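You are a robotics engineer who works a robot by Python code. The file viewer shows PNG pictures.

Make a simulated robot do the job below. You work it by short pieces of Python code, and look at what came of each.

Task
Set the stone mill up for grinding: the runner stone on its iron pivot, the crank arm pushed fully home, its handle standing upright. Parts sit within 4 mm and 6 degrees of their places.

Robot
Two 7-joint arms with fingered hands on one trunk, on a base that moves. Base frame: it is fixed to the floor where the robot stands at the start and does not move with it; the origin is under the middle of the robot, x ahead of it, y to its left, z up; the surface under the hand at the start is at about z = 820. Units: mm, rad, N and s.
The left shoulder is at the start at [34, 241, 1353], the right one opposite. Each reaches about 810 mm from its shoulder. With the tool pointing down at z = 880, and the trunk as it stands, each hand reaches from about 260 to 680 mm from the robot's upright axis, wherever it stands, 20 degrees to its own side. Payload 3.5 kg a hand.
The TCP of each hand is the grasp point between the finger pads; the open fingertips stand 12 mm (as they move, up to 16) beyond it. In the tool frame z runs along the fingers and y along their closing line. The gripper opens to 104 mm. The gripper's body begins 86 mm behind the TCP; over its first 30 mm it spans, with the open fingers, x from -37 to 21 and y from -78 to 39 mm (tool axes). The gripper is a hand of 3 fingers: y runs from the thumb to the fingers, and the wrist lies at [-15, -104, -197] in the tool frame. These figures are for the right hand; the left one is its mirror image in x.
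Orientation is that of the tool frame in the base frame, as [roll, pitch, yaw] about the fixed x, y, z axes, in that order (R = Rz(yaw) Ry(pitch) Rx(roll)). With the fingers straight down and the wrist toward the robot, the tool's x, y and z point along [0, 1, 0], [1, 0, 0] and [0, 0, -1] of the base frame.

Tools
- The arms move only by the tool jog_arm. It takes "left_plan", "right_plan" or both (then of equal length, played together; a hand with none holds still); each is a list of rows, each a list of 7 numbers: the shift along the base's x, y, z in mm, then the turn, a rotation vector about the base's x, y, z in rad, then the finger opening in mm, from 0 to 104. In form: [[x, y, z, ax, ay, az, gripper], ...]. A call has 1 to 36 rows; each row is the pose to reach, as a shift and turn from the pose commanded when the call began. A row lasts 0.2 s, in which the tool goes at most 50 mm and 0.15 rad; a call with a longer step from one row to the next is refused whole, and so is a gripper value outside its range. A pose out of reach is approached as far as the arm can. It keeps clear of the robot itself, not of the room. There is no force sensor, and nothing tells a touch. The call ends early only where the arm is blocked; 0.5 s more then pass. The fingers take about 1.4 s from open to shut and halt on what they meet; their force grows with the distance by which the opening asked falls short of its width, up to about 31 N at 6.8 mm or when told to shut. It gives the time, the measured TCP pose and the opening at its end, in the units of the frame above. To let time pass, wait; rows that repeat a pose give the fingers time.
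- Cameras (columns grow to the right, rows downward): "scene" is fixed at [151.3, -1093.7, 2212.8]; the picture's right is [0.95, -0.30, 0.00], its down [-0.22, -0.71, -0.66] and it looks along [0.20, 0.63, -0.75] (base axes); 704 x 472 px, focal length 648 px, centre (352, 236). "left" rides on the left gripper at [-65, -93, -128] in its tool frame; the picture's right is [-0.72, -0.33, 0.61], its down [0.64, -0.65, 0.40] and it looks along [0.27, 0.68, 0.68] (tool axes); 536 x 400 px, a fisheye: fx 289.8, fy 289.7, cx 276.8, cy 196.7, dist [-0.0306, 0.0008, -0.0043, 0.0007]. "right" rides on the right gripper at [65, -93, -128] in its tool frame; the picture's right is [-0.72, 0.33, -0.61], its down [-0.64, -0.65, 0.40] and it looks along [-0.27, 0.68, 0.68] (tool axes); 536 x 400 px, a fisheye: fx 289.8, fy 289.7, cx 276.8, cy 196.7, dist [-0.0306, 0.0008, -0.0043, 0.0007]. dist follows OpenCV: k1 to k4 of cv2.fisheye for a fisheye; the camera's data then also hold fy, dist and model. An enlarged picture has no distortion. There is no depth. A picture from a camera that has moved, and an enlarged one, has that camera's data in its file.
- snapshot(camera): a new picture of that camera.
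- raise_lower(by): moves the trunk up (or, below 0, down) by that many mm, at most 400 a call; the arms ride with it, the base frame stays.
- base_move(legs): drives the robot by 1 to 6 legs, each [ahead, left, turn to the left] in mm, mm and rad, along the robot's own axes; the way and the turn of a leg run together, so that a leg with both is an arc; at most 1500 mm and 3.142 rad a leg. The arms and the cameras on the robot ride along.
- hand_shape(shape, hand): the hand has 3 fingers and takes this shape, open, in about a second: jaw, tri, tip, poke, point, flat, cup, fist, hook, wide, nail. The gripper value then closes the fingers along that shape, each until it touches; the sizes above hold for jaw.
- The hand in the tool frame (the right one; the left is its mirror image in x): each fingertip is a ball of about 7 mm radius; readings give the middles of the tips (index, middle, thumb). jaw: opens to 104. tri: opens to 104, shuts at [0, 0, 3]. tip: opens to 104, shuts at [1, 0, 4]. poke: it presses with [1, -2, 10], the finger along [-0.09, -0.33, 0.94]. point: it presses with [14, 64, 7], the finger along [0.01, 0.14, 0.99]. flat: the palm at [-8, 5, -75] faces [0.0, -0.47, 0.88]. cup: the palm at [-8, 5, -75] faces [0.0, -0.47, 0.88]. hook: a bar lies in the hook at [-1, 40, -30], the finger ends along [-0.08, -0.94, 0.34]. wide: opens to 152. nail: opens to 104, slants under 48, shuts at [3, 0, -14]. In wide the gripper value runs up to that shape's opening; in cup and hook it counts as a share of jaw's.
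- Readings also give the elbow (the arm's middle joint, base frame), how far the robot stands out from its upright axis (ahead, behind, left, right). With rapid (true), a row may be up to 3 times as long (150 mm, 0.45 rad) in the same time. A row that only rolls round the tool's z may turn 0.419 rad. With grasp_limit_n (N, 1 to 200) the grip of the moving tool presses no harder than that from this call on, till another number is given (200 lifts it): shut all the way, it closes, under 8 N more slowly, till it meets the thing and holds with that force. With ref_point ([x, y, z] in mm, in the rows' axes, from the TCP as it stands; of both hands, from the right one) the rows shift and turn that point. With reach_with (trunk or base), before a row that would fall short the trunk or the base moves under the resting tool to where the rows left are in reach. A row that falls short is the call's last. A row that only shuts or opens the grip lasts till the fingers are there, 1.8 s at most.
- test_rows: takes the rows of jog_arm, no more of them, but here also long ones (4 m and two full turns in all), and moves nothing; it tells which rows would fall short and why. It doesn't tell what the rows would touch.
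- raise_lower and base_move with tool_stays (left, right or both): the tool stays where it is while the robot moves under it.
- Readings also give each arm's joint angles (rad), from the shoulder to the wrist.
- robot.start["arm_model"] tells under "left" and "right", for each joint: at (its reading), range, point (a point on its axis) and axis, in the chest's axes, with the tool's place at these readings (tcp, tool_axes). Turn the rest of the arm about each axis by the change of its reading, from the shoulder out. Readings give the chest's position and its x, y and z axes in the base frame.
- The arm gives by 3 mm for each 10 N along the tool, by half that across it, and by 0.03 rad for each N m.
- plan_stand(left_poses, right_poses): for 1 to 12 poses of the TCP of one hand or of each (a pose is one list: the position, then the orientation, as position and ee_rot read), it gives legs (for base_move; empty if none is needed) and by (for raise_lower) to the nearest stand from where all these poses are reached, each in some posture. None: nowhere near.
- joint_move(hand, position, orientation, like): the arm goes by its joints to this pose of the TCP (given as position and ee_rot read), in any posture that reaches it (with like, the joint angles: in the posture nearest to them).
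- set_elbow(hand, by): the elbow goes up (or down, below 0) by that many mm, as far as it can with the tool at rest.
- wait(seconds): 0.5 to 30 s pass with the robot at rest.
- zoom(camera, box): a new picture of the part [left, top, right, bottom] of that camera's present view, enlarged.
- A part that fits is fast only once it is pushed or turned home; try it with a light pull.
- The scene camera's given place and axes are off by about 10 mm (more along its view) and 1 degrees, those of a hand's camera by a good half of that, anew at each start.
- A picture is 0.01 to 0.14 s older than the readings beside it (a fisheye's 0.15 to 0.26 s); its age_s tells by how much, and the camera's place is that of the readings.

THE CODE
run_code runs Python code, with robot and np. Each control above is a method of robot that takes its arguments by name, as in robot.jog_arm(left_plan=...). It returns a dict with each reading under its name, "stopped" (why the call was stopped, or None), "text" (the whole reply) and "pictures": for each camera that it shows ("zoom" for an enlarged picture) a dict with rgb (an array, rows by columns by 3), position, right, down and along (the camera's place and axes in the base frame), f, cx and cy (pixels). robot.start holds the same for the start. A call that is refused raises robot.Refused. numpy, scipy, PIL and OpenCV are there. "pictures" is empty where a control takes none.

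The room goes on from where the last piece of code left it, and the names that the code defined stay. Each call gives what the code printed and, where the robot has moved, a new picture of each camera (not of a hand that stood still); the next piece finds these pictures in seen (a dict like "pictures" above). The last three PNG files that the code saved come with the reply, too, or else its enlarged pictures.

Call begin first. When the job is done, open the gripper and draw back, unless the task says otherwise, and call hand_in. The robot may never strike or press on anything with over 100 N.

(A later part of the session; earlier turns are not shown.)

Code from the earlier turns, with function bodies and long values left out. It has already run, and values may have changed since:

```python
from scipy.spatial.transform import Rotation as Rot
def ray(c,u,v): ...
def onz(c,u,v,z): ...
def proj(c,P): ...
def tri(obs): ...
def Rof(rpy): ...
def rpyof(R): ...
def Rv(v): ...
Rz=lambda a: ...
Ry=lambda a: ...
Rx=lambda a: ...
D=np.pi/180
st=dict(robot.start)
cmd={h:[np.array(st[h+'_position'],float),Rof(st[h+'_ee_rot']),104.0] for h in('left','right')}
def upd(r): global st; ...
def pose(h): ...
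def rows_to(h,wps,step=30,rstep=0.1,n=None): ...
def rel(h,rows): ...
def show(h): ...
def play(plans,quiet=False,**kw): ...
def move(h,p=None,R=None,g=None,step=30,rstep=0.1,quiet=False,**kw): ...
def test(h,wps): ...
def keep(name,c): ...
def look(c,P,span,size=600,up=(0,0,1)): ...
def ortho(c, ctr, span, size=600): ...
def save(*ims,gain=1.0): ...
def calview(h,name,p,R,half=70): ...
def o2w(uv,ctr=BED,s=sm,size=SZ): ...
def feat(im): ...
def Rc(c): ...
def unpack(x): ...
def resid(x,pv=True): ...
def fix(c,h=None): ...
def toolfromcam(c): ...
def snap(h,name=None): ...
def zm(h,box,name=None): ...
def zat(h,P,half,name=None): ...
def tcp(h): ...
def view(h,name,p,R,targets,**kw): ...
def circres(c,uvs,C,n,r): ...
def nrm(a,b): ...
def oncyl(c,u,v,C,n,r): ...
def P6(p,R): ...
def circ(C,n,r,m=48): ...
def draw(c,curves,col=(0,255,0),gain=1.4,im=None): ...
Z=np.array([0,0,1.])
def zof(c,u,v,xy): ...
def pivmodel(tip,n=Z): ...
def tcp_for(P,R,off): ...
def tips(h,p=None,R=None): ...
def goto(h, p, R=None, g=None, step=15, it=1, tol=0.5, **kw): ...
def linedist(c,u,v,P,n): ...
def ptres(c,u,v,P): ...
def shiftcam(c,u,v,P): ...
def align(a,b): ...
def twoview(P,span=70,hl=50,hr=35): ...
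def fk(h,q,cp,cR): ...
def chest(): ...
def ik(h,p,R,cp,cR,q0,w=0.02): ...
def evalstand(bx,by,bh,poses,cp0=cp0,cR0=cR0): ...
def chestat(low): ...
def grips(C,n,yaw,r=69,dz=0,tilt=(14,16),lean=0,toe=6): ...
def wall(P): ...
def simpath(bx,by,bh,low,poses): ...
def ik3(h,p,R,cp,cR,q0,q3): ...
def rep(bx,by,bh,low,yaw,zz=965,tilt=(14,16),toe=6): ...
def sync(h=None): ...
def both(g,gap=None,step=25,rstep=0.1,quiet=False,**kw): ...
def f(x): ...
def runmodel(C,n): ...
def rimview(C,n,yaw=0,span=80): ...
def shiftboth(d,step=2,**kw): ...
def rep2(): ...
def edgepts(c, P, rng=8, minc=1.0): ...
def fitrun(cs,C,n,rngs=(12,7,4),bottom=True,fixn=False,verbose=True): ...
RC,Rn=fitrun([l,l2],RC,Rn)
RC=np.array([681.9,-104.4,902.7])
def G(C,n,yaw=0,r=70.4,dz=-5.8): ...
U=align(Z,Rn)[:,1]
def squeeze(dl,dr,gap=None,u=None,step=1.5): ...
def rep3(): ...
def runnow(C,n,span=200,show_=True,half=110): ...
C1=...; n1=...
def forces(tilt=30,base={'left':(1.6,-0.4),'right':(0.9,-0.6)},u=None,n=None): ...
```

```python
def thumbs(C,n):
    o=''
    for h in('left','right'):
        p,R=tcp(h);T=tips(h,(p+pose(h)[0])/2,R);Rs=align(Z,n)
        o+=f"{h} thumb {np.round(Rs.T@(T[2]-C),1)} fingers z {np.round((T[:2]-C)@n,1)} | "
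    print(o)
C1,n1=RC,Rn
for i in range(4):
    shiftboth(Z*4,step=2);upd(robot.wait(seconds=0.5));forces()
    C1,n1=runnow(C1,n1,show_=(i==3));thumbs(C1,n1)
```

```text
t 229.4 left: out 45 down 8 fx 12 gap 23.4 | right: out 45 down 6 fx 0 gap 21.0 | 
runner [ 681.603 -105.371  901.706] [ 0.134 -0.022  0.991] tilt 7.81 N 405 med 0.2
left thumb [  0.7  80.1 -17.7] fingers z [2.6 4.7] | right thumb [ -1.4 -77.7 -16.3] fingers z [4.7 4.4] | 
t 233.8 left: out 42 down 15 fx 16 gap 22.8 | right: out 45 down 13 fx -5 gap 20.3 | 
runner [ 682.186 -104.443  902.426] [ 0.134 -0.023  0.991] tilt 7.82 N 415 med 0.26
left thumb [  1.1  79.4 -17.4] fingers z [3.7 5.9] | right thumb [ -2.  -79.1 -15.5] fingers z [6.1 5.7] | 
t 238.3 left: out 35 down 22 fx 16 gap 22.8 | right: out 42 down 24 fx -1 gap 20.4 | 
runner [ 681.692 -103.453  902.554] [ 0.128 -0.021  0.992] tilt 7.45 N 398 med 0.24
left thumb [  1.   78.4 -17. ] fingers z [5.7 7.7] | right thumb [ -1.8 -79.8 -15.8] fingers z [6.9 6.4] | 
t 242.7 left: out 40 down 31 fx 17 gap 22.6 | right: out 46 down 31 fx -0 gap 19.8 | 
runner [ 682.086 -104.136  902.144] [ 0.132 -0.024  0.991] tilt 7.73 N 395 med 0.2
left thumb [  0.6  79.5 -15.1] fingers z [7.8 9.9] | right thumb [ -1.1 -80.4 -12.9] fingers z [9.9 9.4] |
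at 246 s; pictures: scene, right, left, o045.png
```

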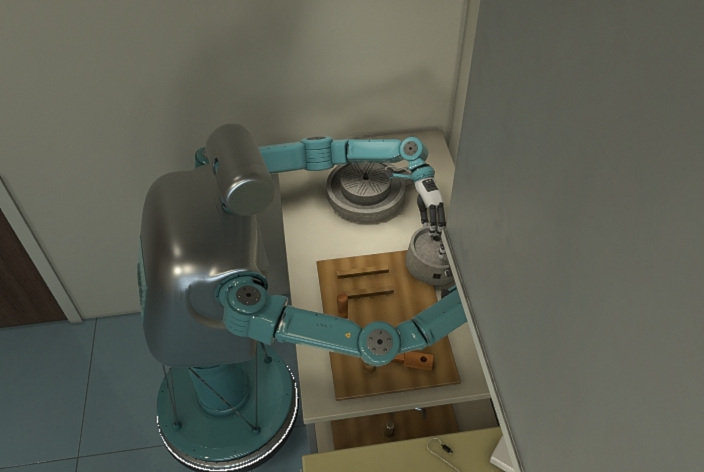

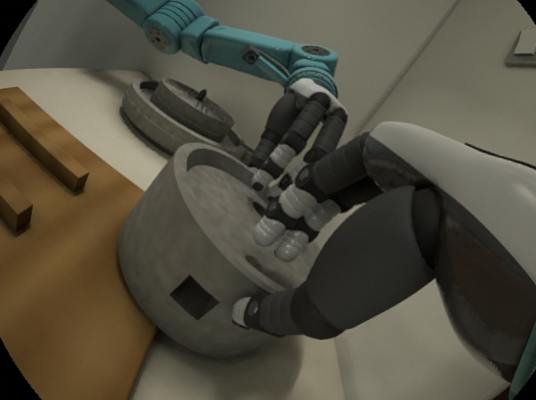

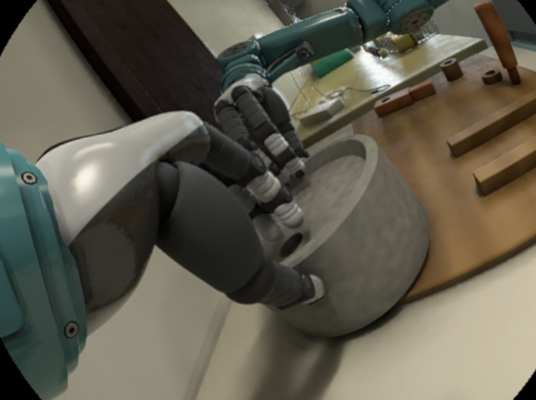

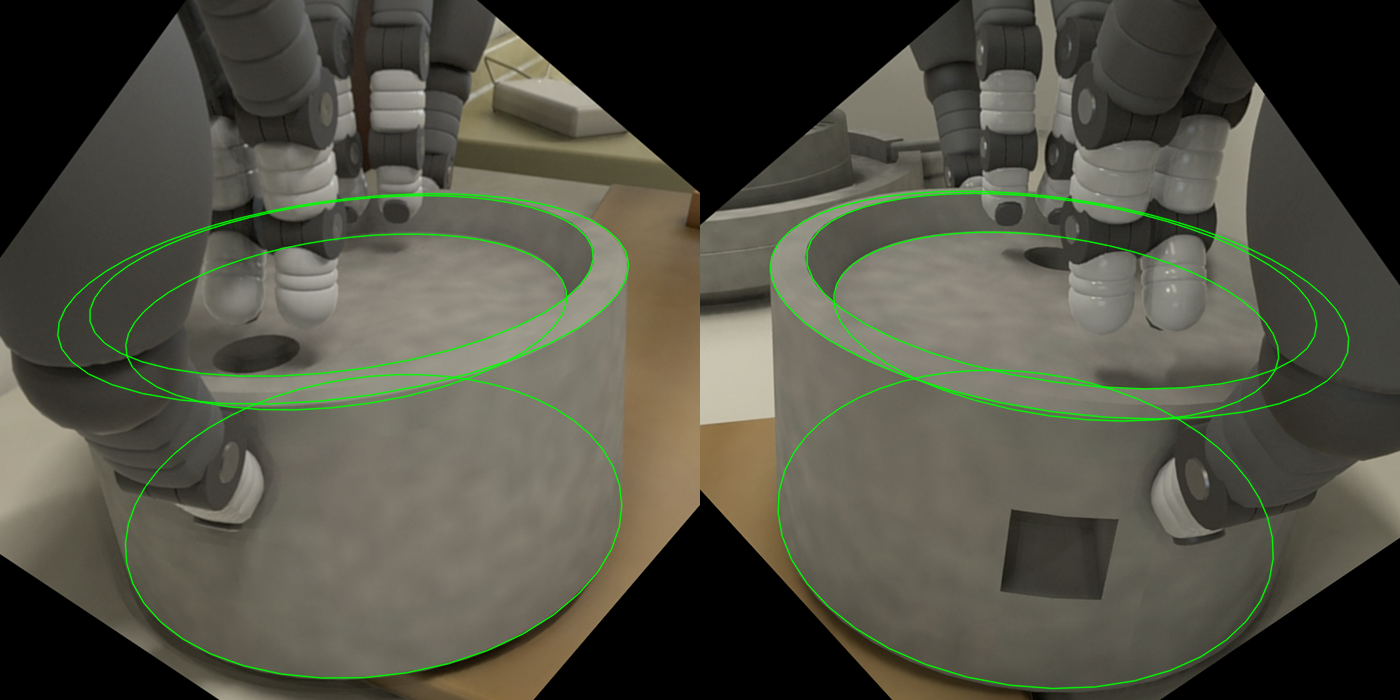

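```python
r=upd(robot.wait(seconds=0.5));print(r['text']);rep3();forces()
for h in('left','right'):
    P,R,pts,_=fk(h,st[h+'_joint angles'],*chest());print(h,P,st[h+'_position'],cmd[h][0]);print(np.round(pts))
save(zm('scene',[290,120,470,300]),gain=1.3)
```

```text
time: 248.2
left_position: [684.1, -52.1, 908.0]
left_ee_rot: [2.666, 0.13, 0.111]
left_finger_gap: 22.6
left_shape: tri
left_fingertips: [[-8.9, 10.8, 3.5], [9.4, 13.1, 2.4], [2.1, -34.3, 4.3]]
left_joint angles: [1.663, 0.162, -1.007, 0.883, 1.976, -1.14, -0.88]
left_elbow: [455.1, 263.7, 980.5]
right_position: [681.6, -158.3, 907.4]
right_ee_rot: [2.625, -0.134, 3.033]
right_finger_gap: 19.8
right_shape: tri
right_fingertips: [[7.4, 12.1, 2.6], [-9.2, 12.5, 3.4], [-3.0, -32.9, 3.8]]
right_joint angles: [1.651, 0.585, -1.035, 0.915, 2.274, -1.388, -1.129]
right_elbow: [417.7, -385.8, 982.3]
trunk travel left (down, up): [-128.0, 626.0]
robot x, y, heading: [24.3, 0.3, -0.001]
stands out: [719.0, 240.0, 343.0, 458.0]
chest position: [138.2, -0.5, 1033.5]
chest axes: [[0.9524, 0.0001, -0.3048], [0.0, 1.0, 0.0002], [0.3048, -0.0002, 0.9524]]
left dev [ 2.5  7.2 -6. ] rot [0.9 0.2 0. ] gap 22.6 | right dev [-0.1 -7.4 -5.8] rot [-0.8  0.1 -0.2] gap 19.8 | 
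    left [[-8.9, 10.8, 3.5], [9.4, 13.1, 2.4], [2.1, -34.3, 4.3]] [(40.3, 7.5), (42.2, 9.6), (79.8, -15.1)]
    right [[7.4, 12.1, 2.6], [-9.2, 12.5, 3.4], [-3.0, -32.9, 3.8]] [(41.1, 9.1), (42.7, 8.6), (80.1, -14.0)]
t 248.2 left: out 40 down 31 fx 17 gap 22.6 | right: out 46 down 31 fx -0 gap 19.8 | 
left [684.532 -52.794 907.253] [684.1, -52.1, 908.0] [681.862 -59.882 914.67 ]
[[ 157.  173. 1027.]
 [ 157.  240. 1027.]
 [ 244.  255. 1008.]
 [ 455.  265.  977.]
 [ 543.  235.  985.]
 [ 696.  133. 1032.]
 [ 698.   83. 1008.]]
right [ 682.354 -157.349  906.813] [681.6, -158.3, 907.4] [ 681.753 -150.166  913.012]
[[ 157. -174. 1027.]
 [ 157. -241. 1027.]
 [ 231. -291. 1010.]
 [ 419. -387.  981.]
 [ 512. -392.  987.]
 [ 693. -348. 1024.]
 [ 695. -297. 1002.]]
at 249 s; pictures: scene, o046.png
```

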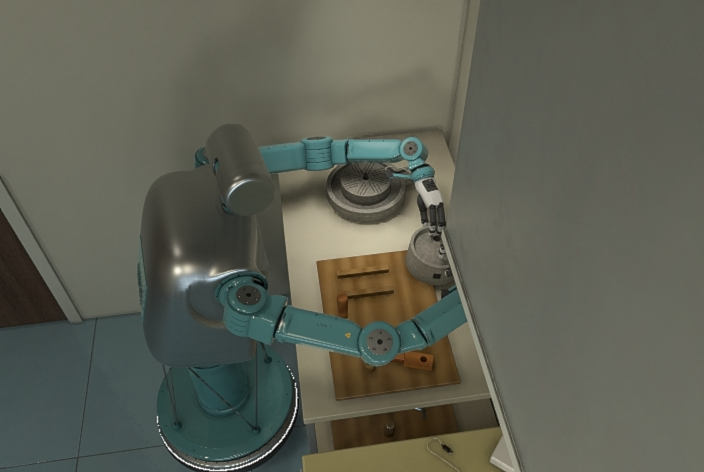

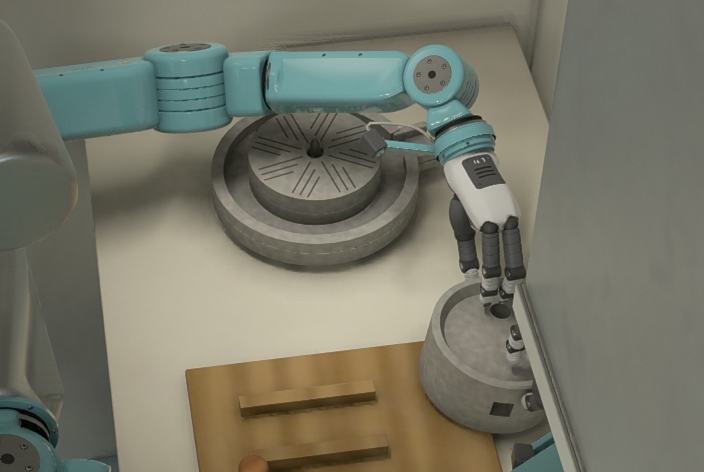

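```python
shiftboth(-Z*12,step=3);upd(robot.wait(seconds=0.5));forces()
squeeze(-22,-22,step=3);upd(robot.wait(seconds=0.5));forces();rep3()
C1,n1=runnow(C1,n1,show_=False)
```

```text
t 252.9 left: out 41 down -0 fx 12 gap 24.0 | right: out 41 down 0 fx -1 gap 21.4 | 
t 256.0 left: out 2 down 6 fx 10 gap 14.9 | right: out -1 down -2 fx -6 gap 17.5 | 
left dev [ 1.4  1.7 -1.7] rot [ 0.1  0.1 -0.1] gap 14.9 | right dev [-0.9 -0.8 -0.2] rot [ 0.1 -0.  -0.1] gap 17.5 | 
    left [[-8.7, 9.8, 2.4], [8.9, 11.4, 3.0], [0.3, -16.4, 1.5]] [(57.9, 0.4), (59.0, 0.7), (81.6, -11.9)]
    right [[7.4, 12.1, 2.6], [-9.2, 12.5, 3.4], [0.1, -15.2, 2.4]] [(56.5, 2.6), (57.9, 2.1), (80.5, -10.9)]
runner [ 682.745 -104.684  901.36 ] [ 0.135 -0.021  0.991] tilt 7.83 N 404 med 0.22
at 257 s; pictures: scene, right, left, 667_zoom.png, 669_zoom.png
```

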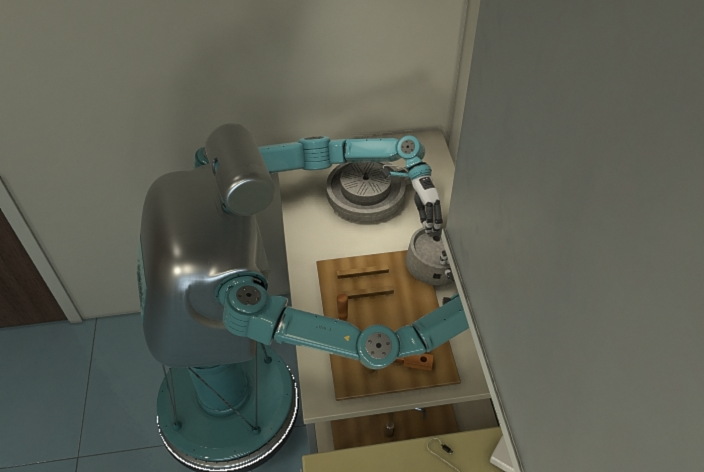

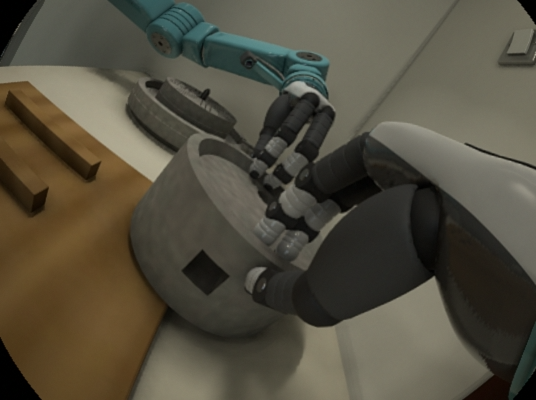

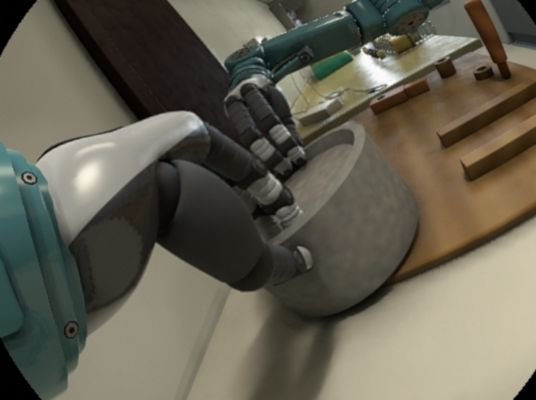

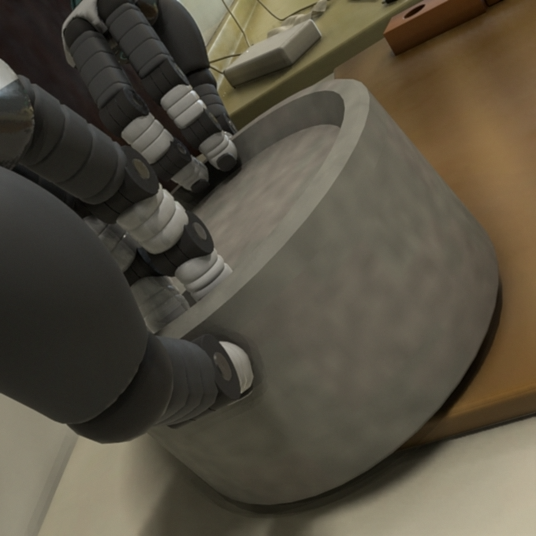

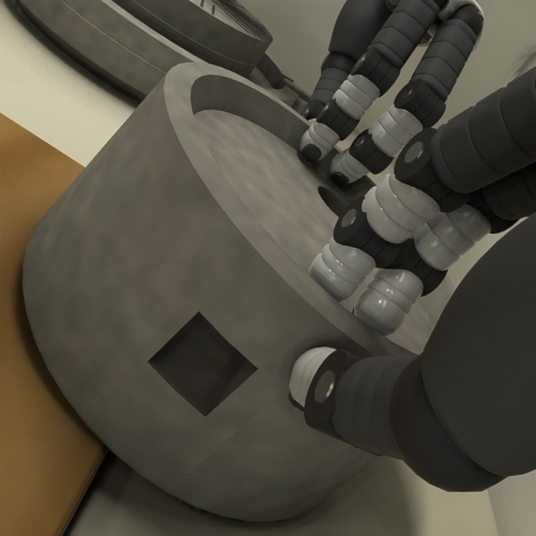

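```python
RC=np.array([682.0,-104.5,902.2]);Rn=nrm(0.1345,-0.022);U=align(Z,Rn)[:,1]
both({h:(cmd[h][0],cmd[h][1]) for h in cmd},40,quiet=True)
g=G(RC,Rn,r=68.5,dz=-5.8)
g['left']=(g['left'][0]-1.6*U+[-1.2,0,0],g['left'][1]);g['right']=(g['right'][0]+0.9*U+[1.0,0,0],g['right'][1])
both(g,40,step=2,quiet=True);both(g,24,quiet=True);upd(robot.wait(seconds=0.5));forces();thumbs(RC,Rn)
for i in range(8):
    r=squeeze(4,4,step=2);upd(robot.wait(seconds=0.5))
    if r['stopped']: break
    forces();rep2();thumbs(RC,Rn);print('    ',st['left_fingertips'][2],st['right_fingertips'][2])
save(*rimview(RC,Rn))
```

```text
t 263.4 left: out -3 down -2 fx 4 gap 21.0 | right: out -12 down -12 fx -5 gap 24.6 | 
left thumb [ -0.9  81.  -16.1] fingers z [-1.4 -0.4] | right thumb [ -0.2 -82.8 -17. ] fingers z [1.4 1.7] | 
t 264.8 left: out 6 down -1 fx 6 gap 22.0 | right: out -2 down 0 fx 0 gap 26.9 | 
left dev [0.9 2.9 0.4] rot [-0.3 -0.2  0. ] gap 22.0 | right dev [ 0.1 -0.4 -0.9] rot [-0.2 -0.4  0. ] gap 26.9 | 
left thumb [ -1.7  81.5 -18. ] fingers z [-0.6 -1.5] | right thumb [ -0.1 -80.8 -19.8] fingers z [-1.1 -0.8] | 
     [-0.6, -20.0, 2.8] [0.4, -21.3, 3.1]
t 266.2 left: out 13 down -1 fx -0 gap 22.7 | right: out 12 down 2 fx -2 gap 25.9 | 
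left dev [0.  4.  0.6] rot [-0.  -0.1  0. ] gap 22.7 | right dev [-0.3 -3.1 -0.4] rot [-0.3 -0.4 -0.1] gap 25.9 | 
left thumb [ -1.7  80.  -18.6] fingers z [-0.6 -1.3] | right thumb [  0.3 -79.6 -18.7] fingers z [-0.6 -0.3] | 
     [0.5, -21.4, 2.8] [-0.4, -21.0, 2.6]
t 267.6 left: out 17 down 1 fx 8 gap 26.5 | right: out 26 down 4 fx 1 gap 24.6 | 
left dev [1.3 4.7 0.4] rot [ 0.6 -0.1  0.1] gap 26.5 | right dev [ 0.2 -5.4 -0.1] rot [-0.6 -0.3 -0.3] gap 24.6 | 
left thumb [ -0.7  80.1 -20.7] fingers z [0.  0.8] | right thumb [  0.7 -77.6 -19.4] fingers z [-0.3 -0.1] | 
     [0.6, -25.4, 3.2] [-0.5, -21.2, 3.8]
t 269.0 left: out 42 down 9 fx 12 gap 26.1 | right: out 45 down 12 fx -7 gap 25.8 | 
left dev [ 1.8  8.8 -0.1] rot [ 1.1 -0.1  0.3] gap 26.1 | right dev [-0.9 -8.5 -0.9] rot [-0.9 -0.3 -0.3] gap 25.8 | 
left thumb [  0.2  79.3 -20.1] fingers z [-0.3 -0. ] | right thumb [  0.5 -78.6 -20.7] fingers z [-1.3 -1. ] | 
     [0.9, -24.0, 2.8] [-1.5, -23.0, 3.5]
t 270.4 left: out 63 down 12 fx 25 gap 26.6 | right: out 62 down 12 fx -3 gap 25.6 | 
left dev [ 3.9 12.5  0.6] rot [ 1.5 -0.1  0.3] gap 26.6 | right dev [ -0.3 -11.7   0.3] rot [-1.2 -0.3 -0.5] gap 25.6 | 
left thumb [  1.1  80.  -19.9] fingers z [0.4 0.7] | right thumb [  0.5 -77.3 -18.7] fingers z [0.  0.3] | 
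     [0.0, -25.3, 3.1] [-1.0, -22.3, 3.2]
t 271.8 left: out 85 down 19 fx 22 gap 26.4 | right: out 79 down 14 fx 2 gap 26.4 | 
left dev [ 3.6 16.  -0.3] rot [1.8 0.  0.4] gap 26.4 | right dev [  0.5 -14.6   0.7] rot [-1.5 -0.1 -0.7] gap 26.4 | 
left thumb [  1.4  79.7 -20.9] fingers z [-0.7 -0.4] | right thumb [  0.9 -78.5 -19.5] fingers z [0.4 0.7] | 
     [0.6, -25.4, 3.2] [-1.1, -25.0, 3.3]
t 273.2 left: out 90 down 17 fx 16 gap 27.5 | right: out 84 down 10 fx -2 gap 26.7 | 
left dev [ 2.7 16.9  0.5] rot [1.9 0.1 0.7] gap 27.5 | right dev [ -0.1 -15.8   2. ] rot [-1.7 -0.2 -0.7] gap 26.7 | 
left thumb [  0.4  78.3 -21.4] fingers z [-0.1  0.2] | right thumb [ -0.6 -78.  -20.3] fingers z [1.6 1.9] | 
     [0.8, -27.4, 3.4] [-0.6, -28.1, 4.1]
t 274.5 left: out 105 down 14 fx 21 gap 28.6 | right: out 93 down 8 fx -2 gap 28.0 | 
left dev [ 3.4 19.8  2.4] rot [ 2.3 -0.1  0.7] gap 28.6 | right dev [  0.  -17.6   3.1] rot [-2.  -0.2 -0.9] gap 28.0 | 
left thumb [  0.8  80.6 -20.4] fingers z [1.7 2. ] | right thumb [  0.5 -77.6 -20.3] fingers z [2.7 3. ] | 
     [1.1, -30.7, 2.8] [-2.0, -30.1, 4.4]
left tcp in stone [ 3.044 54.405 -2.928] cmd [-0.389 34.898 -5.96 ] tips [(35.4, 2.4), (39.3, 2.6), (80.2, -19.7)] gap 28.6
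right tcp in stone [  0.378 -53.3    -2.886] cmd [  1.791 -35.599  -5.667] tips [(35.6, 2.0), (38.4, 2.3), (77.8, -21.0)] gap 28.0
at 275 s; pictures: scene, right, left, o047.png
```

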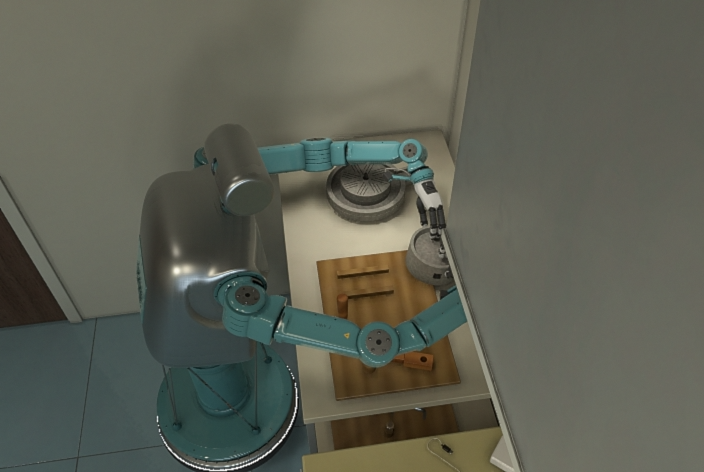

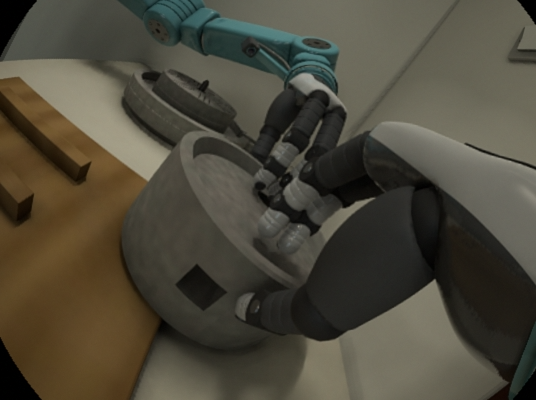

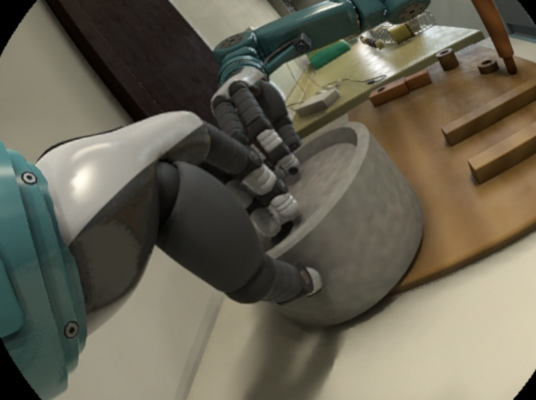

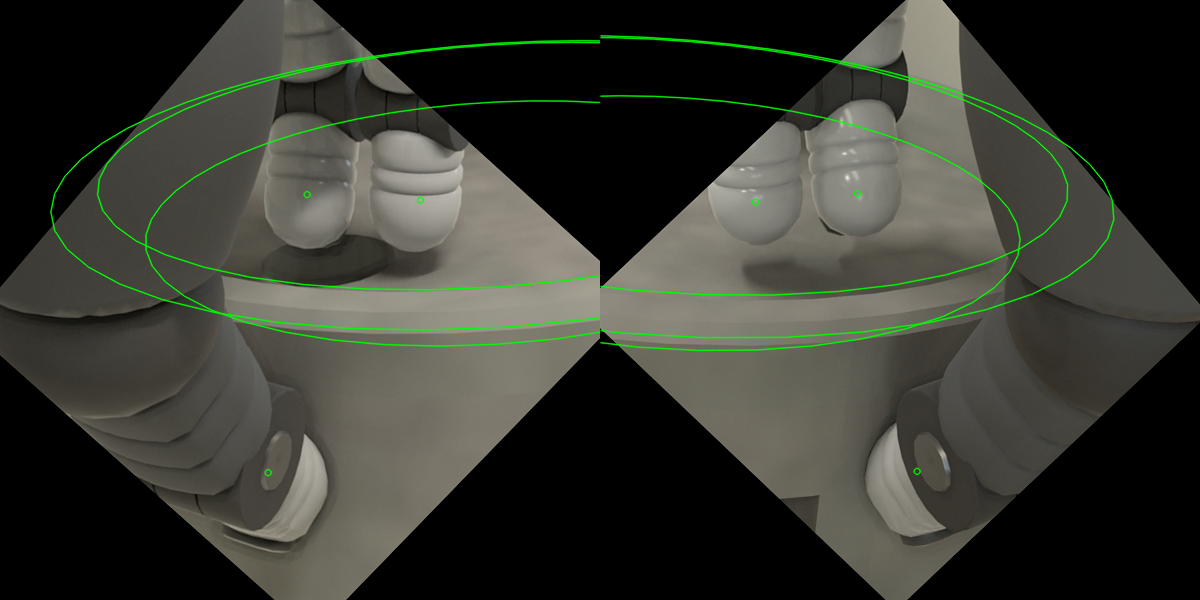

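```python
def forces(base={'left':(1.6,-0.4),'right':(0.9,-0.6)},u=None):
    u=U if u is None else u;o='';res=[]
    for h,sg in(('left',1),('right',-1)):
        p,R=tcp(h);p=(p+pose(h)[0])/2;d=p-cmd[h][0]-sg*base[h][0]*u-base[h][1]*Z
        dt=R.T@d;F=R@(dt/np.array([.15,.15,.3]));o+=f"{h}: out {sg*F@u:.0f} down {-F[2]:.0f} fx {F[0]:.0f} thumb {st[h+'_fingertips'][2]} | ";res.append((sg*F@u,-F[2]))
    print('t',st['time'],o);return np.mean(res,0)
squeeze(-7,-7,step=3.5);upd(robot.wait(seconds=0.5));F=forces()
C1,n1=RC,Rn
for i in range(4):
    if np.hypot(*F)>84: print('cut-off');break
    shiftboth(Z*3.5,step=2);upd(robot.wait(seconds=0.5));F=forces()
    C1,n1=runnow(C1,n1,show_=False);thumbs(C1,n1)
C1,n1=runnow(C1,n1)
```

```text
t 275.9 left: out 72 down 11 fx 13 thumb [2.2, -26.9, 2.9] | right: out 75 down 10 fx -3 thumb [-0.5, -26.4, 2.8] | 
t 277.1 left: out 77 down 23 fx 19 thumb [1.0, -26.8, 3.3] | right: out 74 down 20 fx 4 thumb [-1.9, -27.5, 3.3] | 
runner [ 682.982 -104.51   902.309] [ 0.132 -0.02   0.991] tilt 7.66 N 395 med 0.16
left thumb [ -0.2  78.2 -20. ] fingers z [1.1 1.3] | right thumb [  0.4 -78.6 -19.2] fingers z [2.  2.2] | 
t 278.5 left: out 74 down 30 fx 16 thumb [2.5, -28.3, 3.9] | right: out 73 down 28 fx -3 thumb [-1.1, -29.4, 4.1] | 
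runner [ 682.538 -105.594  902.731] [ 0.13  -0.025  0.991] tilt 7.63 N 408 med 0.25
left thumb [  1.   79.5 -20.6] fingers z [2.  2.1] | right thumb [ -1.3 -77.9 -19.9] fingers z [2.9 3.1] | 
t 279.9 left: out 75 down 44 fx 28 thumb [2.0, -29.0, 4.0] | right: out 79 down 43 fx 4 thumb [-2.6, -27.8, 3.8] | 
runner [ 683.521 -105.662  901.773] [ 0.13  -0.025  0.991] tilt 7.58 N 402 med 0.27
left thumb [  0.9  79.6 -19.8] fingers z [3.1 3.2] | right thumb [  0.2 -76.8 -17.9] fingers z [3.9 4. ] | 
cut-off
runner [ 683.482 -105.662  901.794] [ 0.13  -0.025  0.991] tilt 7.6 N 409 med 0.25
at 280 s; pictures: scene, o048.png
```

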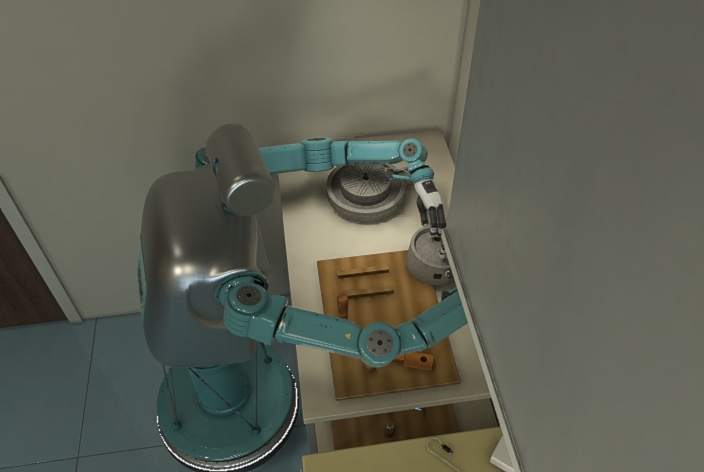

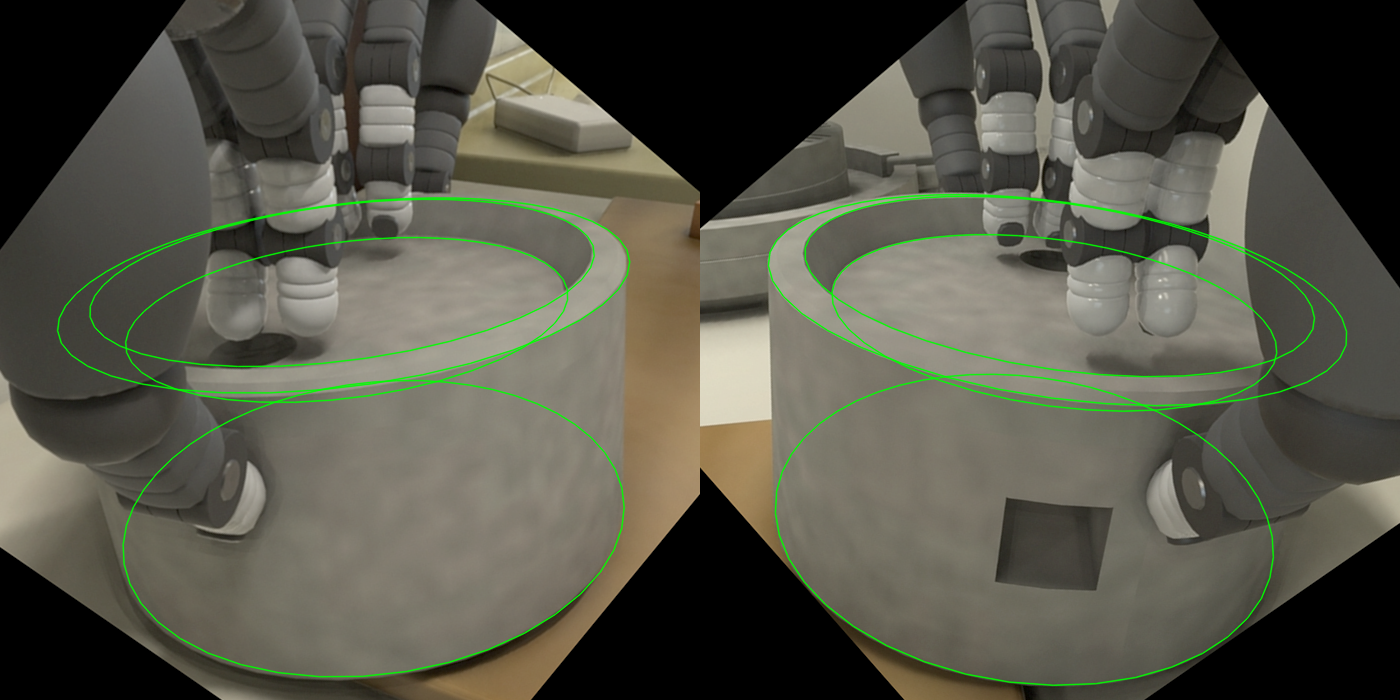

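```python
def devs(u=None):
    u=U if u is None else u;o='';res=[]
    for h,sg,b in(('left',1,1.6),('right',-1,0.9)):
        p,R=tcp(h);p=(p+pose(h)[0])/2;d=p-cmd[h][0];a=sg*d@u-b;dn=-(d[2]+0.5)
        o+=f"{h}: out {a:.1f} down {dn:.1f} fwd {d@np.cross(u,Z):.1f} rot {np.round(Rot.from_matrix(R@cmd[h][1].T).as_rotvec()/D,1)} thumb {st[h+'_fingertips'][2]} | ";res.append((a,dn))
    print('t',st['time'],o);return np.mean(res,0)
devs()
for i in range(3):
    shiftboth(Z*3,step=1.5);upd(robot.wait(seconds=0.5));F=devs()
    C1,n1=runnow(C1,n1,show_=False);thumbs(C1,n1)
    if F[1]>11: break
C1,n1=runnow(C1,n1)
```

```text
t 279.9 left: out 11.1 down 6.8 fwd 4.1 rot [1.7 0.2 0.5] thumb [2.0, -29.0, 4.0] | right: out 12.0 down 6.3 fwd 0.7 rot [-1.3  0.1 -0.7] thumb [-2.6, -27.8, 3.8] | 
t 281.4 left: out 11.0 down 8.7 fwd 5.2 rot [1.5 0.1 0.5] thumb [2.0, -29.0, 4.0] | right: out 12.8 down 8.5 fwd 1.6 rot [-1.4  0.1 -0.6] thumb [-2.1, -27.5, 3.9] | 
runner [ 685.87  -106.032  902.269] [ 0.133 -0.025  0.991] tilt 7.76 N 404 med 0.19
left thumb [ -0.3  79.9 -19.5] fingers z [3.6 3.8] | right thumb [ -1.6 -76.9 -17.7] fingers z [3.9 4.1] | 
t 282.7 left: out 11.6 down 9.5 fwd 6.6 rot [1.6 0.1 0.5] thumb [2.0, -29.0, 4.0] | right: out 12.0 down 8.7 fwd 1.9 rot [-1.3  0.  -0.7] thumb [-1.2, -29.3, 4.4] | 
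runner [ 685.689 -104.626  903.106] [ 0.131 -0.022  0.991] tilt 7.62 N 410 med 0.16
left thumb [  1.   79.2 -17.7] fingers z [5.2 5.4] | right thumb [ -2.6 -78.6 -17.1] fingers z [5.9 6.1] | 
t 283.9 left: out 10.7 down 9.1 fwd 6.4 rot [1.6 0.1 0.5] thumb [2.0, -29.0, 4.0] | right: out 13.0 down 8.6 fwd 1.6 rot [-1.4  0.2 -0.7] thumb [-1.2, -29.3, 4.4] | 
runner [ 685.137 -106.511  902.856] [ 0.132 -0.024  0.991] tilt 7.69 N 401 med 0.24
left thumb [  0.9  80.2 -14.1] fingers z [8.8 9. ] | right thumb [ -2.7 -77.7 -13.7] fingers z [9.3 9.4] | 
runner [ 685.107 -106.484  902.823] [ 0.132 -0.024  0.991] tilt 7.74 N 405 med 0.26
at 284 s; pictures: scene, right, left, o049.png
```

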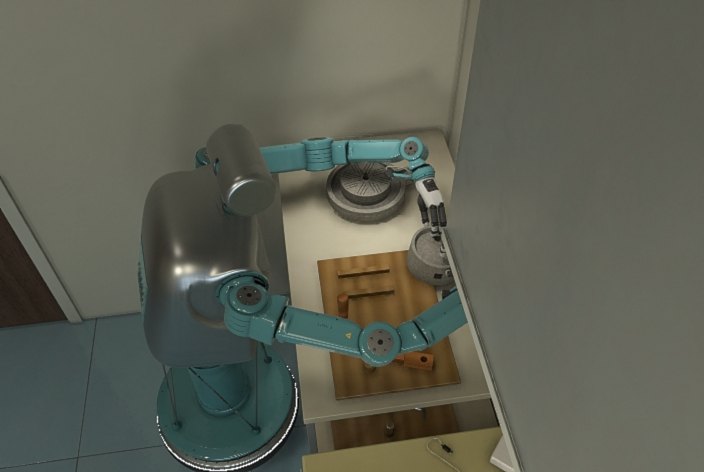

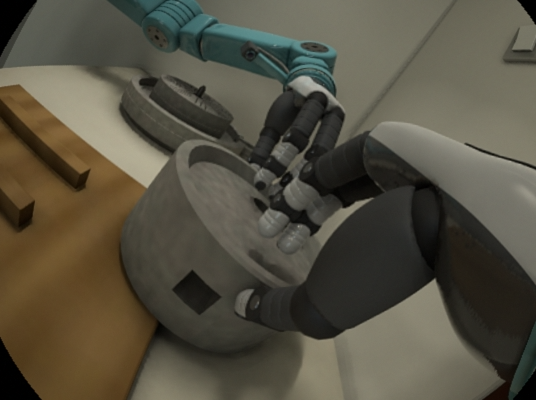

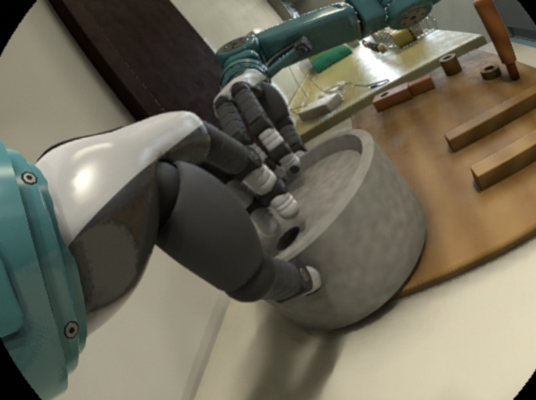

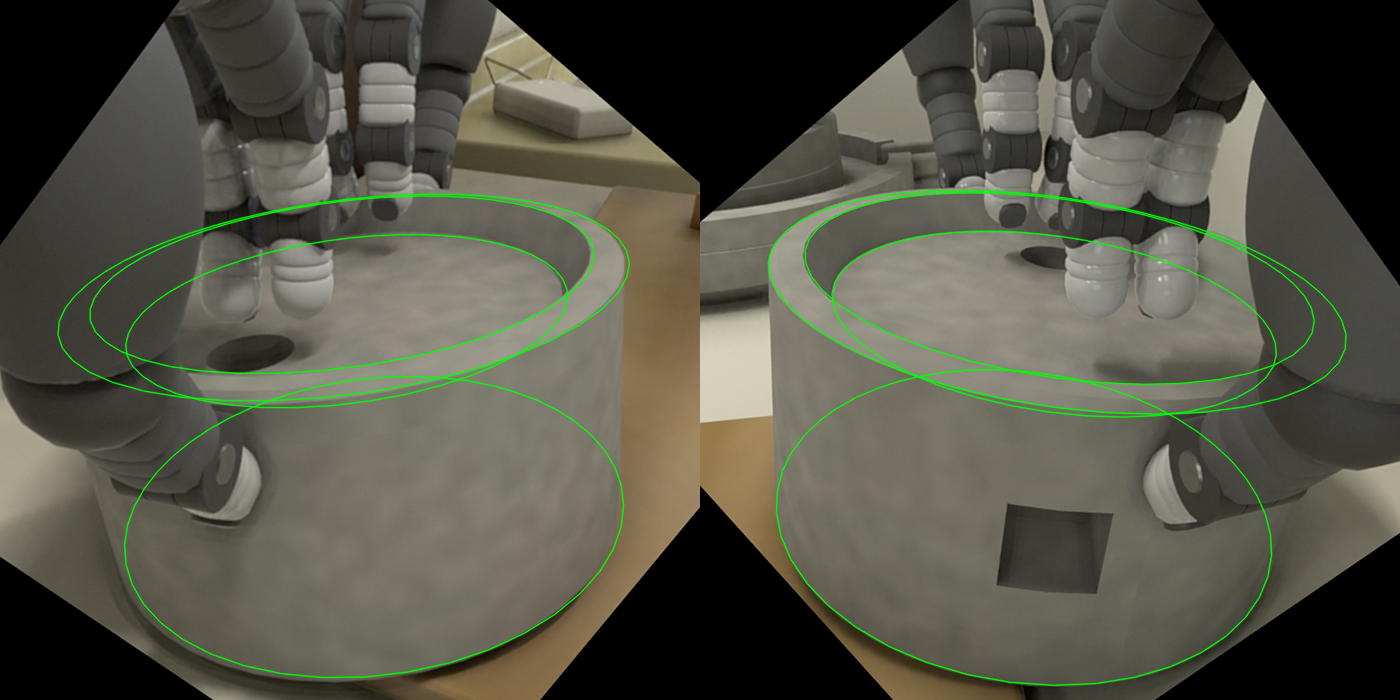

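```python
def rigid(C,dR=np.eye(3),d=np.zeros(3),step=4,rstep=0.02,**kw):
    global U
    g={h:(C+dR@(cmd[h][0]-C)+d,dR@cmd[h][1]) for h in('left','right')}
    n=max(len(rows_to(h,[(g[h][0],g[h][1])],step,rstep)) for h in g)
    rv=Rot.from_matrix(dR).as_rotvec()
    pl={h:[(C+Rv(rv*i/n)@(cmd[h][0]-C)+np.array(d)*i/n,Rv(rv*i/n)@cmd[h][1],cmd[h][2]) for i in range(1,n+1)] for h in g}
    r=play(pl,quiet=True,**kw);U=dR@U;return r
c=snap('left');c2=snap('right')
print('batten ends',onz(c,445,172,850),onz(c,474,188,850),onz(c2,85,160,850),onz(c2,28,215,850))
print('board edge',onz(c,400,291,833),onz(c,530,228,833),onz(c2,158,327,833),onz(c2,128,395,833))
shiftboth(-Z*3.5);upd(robot.wait(seconds=0.5));devs()
rigid(C1,Rz(5*D),np.array([-20,-2,1.]));upd(robot.wait(seconds=0.5));devs()
C1,n1=runnow(C1+[-17,-2,0],n1);thumbs(C1,n1)
```

```text
batten ends [ 571.381 -108.192  850.   ] [563.741 -71.023 850.   ] [544.243 -81.347 850.   ] [ 547.509 -169.095  850.   ]
board edge [645.595 -37.252 833.   ] [546.057 -23.505 833.   ] [ 649.312 -179.371  833.   ] [ 640.295 -231.103  833.   ]
t 285.3 left: out 11.5 down 7.5 fwd 5.0 rot [1.6 0.1 0.3] thumb [1.9, -28.0, 3.5] | right: out 12.2 down 5.9 fwd 1.0 rot [-1.5  0.1 -0.6] thumb [-1.0, -27.8, 3.7] | 
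t 287.6 left: out 13.0 down 6.4 fwd 6.4 rot [1.8 0.  0.1] thumb [1.4, -30.2, 4.1] | right: out 11.0 down 3.7 fwd 2.2 rot [-1.2 -0.  -0.8] thumb [-2.1, -27.9, 4.2] | 
runner [ 669.047 -106.994  902.163] [ 0.109 -0.024  0.994] tilt 6.43 N 265 med 0.38
left thumb [-11.1  81.6 -15.1] fingers z [8.9 8.7] | right thumb [  0.8 -76.1  -9.5] fingers z [12.5 12.2] |
at 288 s; pictures: scene, right, left, o050.png
```

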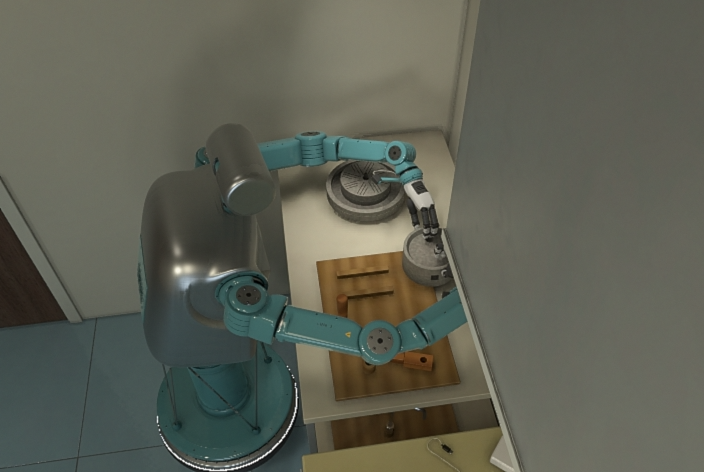

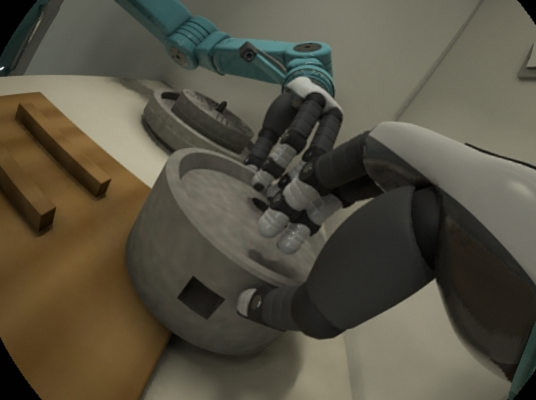

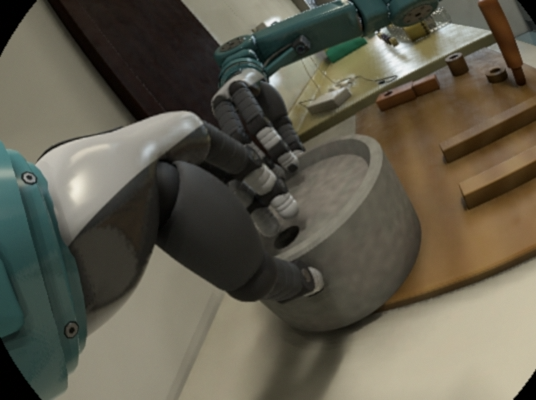

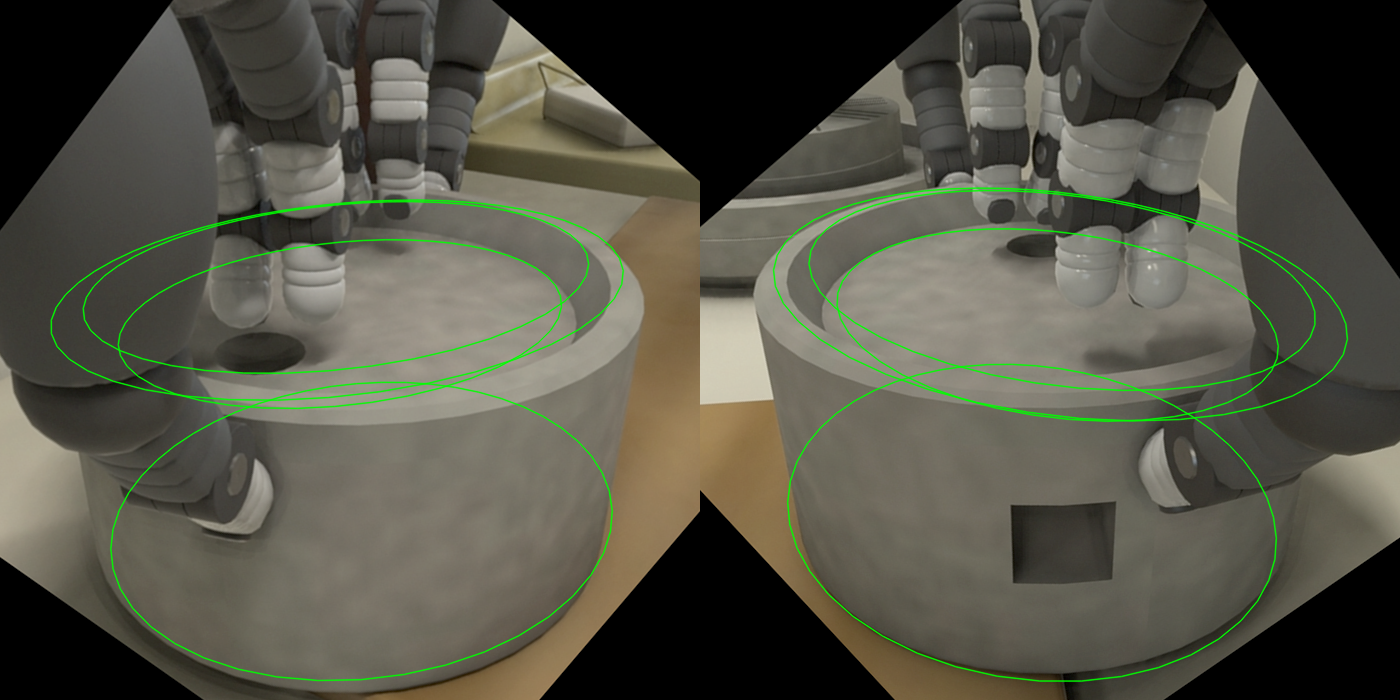

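```python
C1,n1=runnow(np.array([663,-107,905.]),Z,show_=False)
C1,n1=runnow(C1,n1);thumbs(C1,n1)
```

```text
runner [ 663.478 -103.807  904.356] [ 0.002 -0.003  1.   ] tilt 0.19 N 396 med 0.27
runner [ 663.532 -103.628  904.127] [ 0.005 -0.004  1.   ] tilt 0.36 N 397 med 0.23
left thumb [ -7.   78.5 -14.1] fingers z [9. 7.] | right thumb [  5.2 -79.3 -13. ] fingers z [10.6  8.5] |
at 288 s; pictures: o051.png
```

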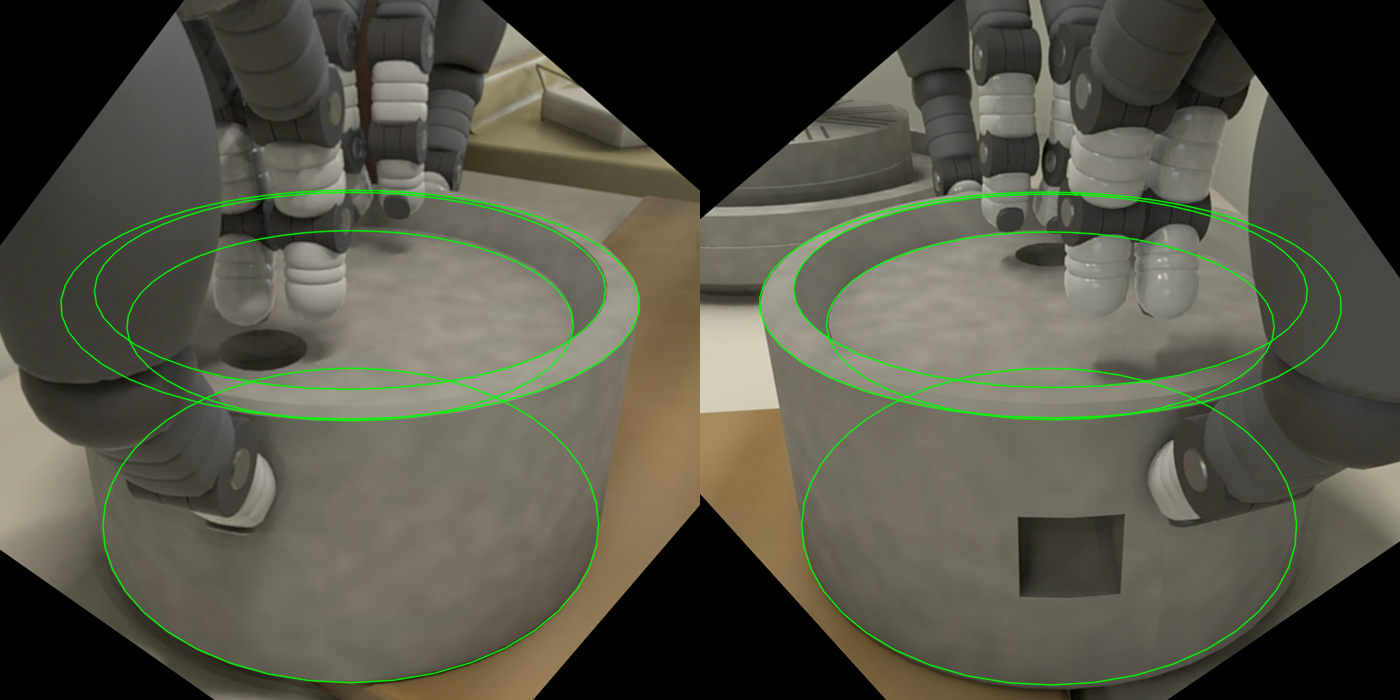

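```python
shiftboth(-Z*1.0)
rigid(C1-[0,0,14],align(Rn,Z)@Rz(3*D),np.array([-12,-1,0.]));upd(robot.wait(seconds=0.5));devs()
C1,n1=runnow(C1+[-11,-1,0],Z,show_=False);thumbs(C1,n1)
rigid(C1-[0,0,14],Rz(10*D),np.array([-16,-2,0.]));upd(robot.wait(seconds=0.5));devs()
C1,n1=runnow(C1+[-16,-2,0],Z);thumbs(C1,n1)
```

```text
t 290.7 left: out 11.3 down 4.1 fwd 7.8 rot [1.9 0.2 0.4] thumb [0.7, -27.4, 4.1] | right: out 11.6 down 4.0 fwd 1.3 rot [-1.2 -0.2 -0.7] thumb [0.2, -28.9, 3.7] | 
runner [ 651.659 -108.674  904.832] [-0.003  0.005  1.   ] tilt 0.33 N 372 med 0.17
left thumb [-10.4  78.  -14.8] fingers z [7.6 7.8] | right thumb [  5.6 -76.7 -13.5] fingers z [8.3 8.4] | 
t 293.5 left: out 10.2 down 2.8 fwd 7.7 rot [1.8 0.3 0.2] thumb [1.5, -28.7, 4.3] | right: out 13.1 down 4.8 fwd 0.1 rot [-1.4 -0.3 -0.8] thumb [-1.1, -29.4, 3.6] | 
runner [ 636.25  -111.46   904.182] [-0.004 -0.003  1.   ] tilt 0.28 N 378 med 0.24
left thumb [-23.8  76.  -14.2] fingers z [9.4 9.5] | right thumb [ 18.8 -76.  -13.1] fingers z [8.3 8.4] |
at 293 s; pictures: scene, right, left, o052.png
```

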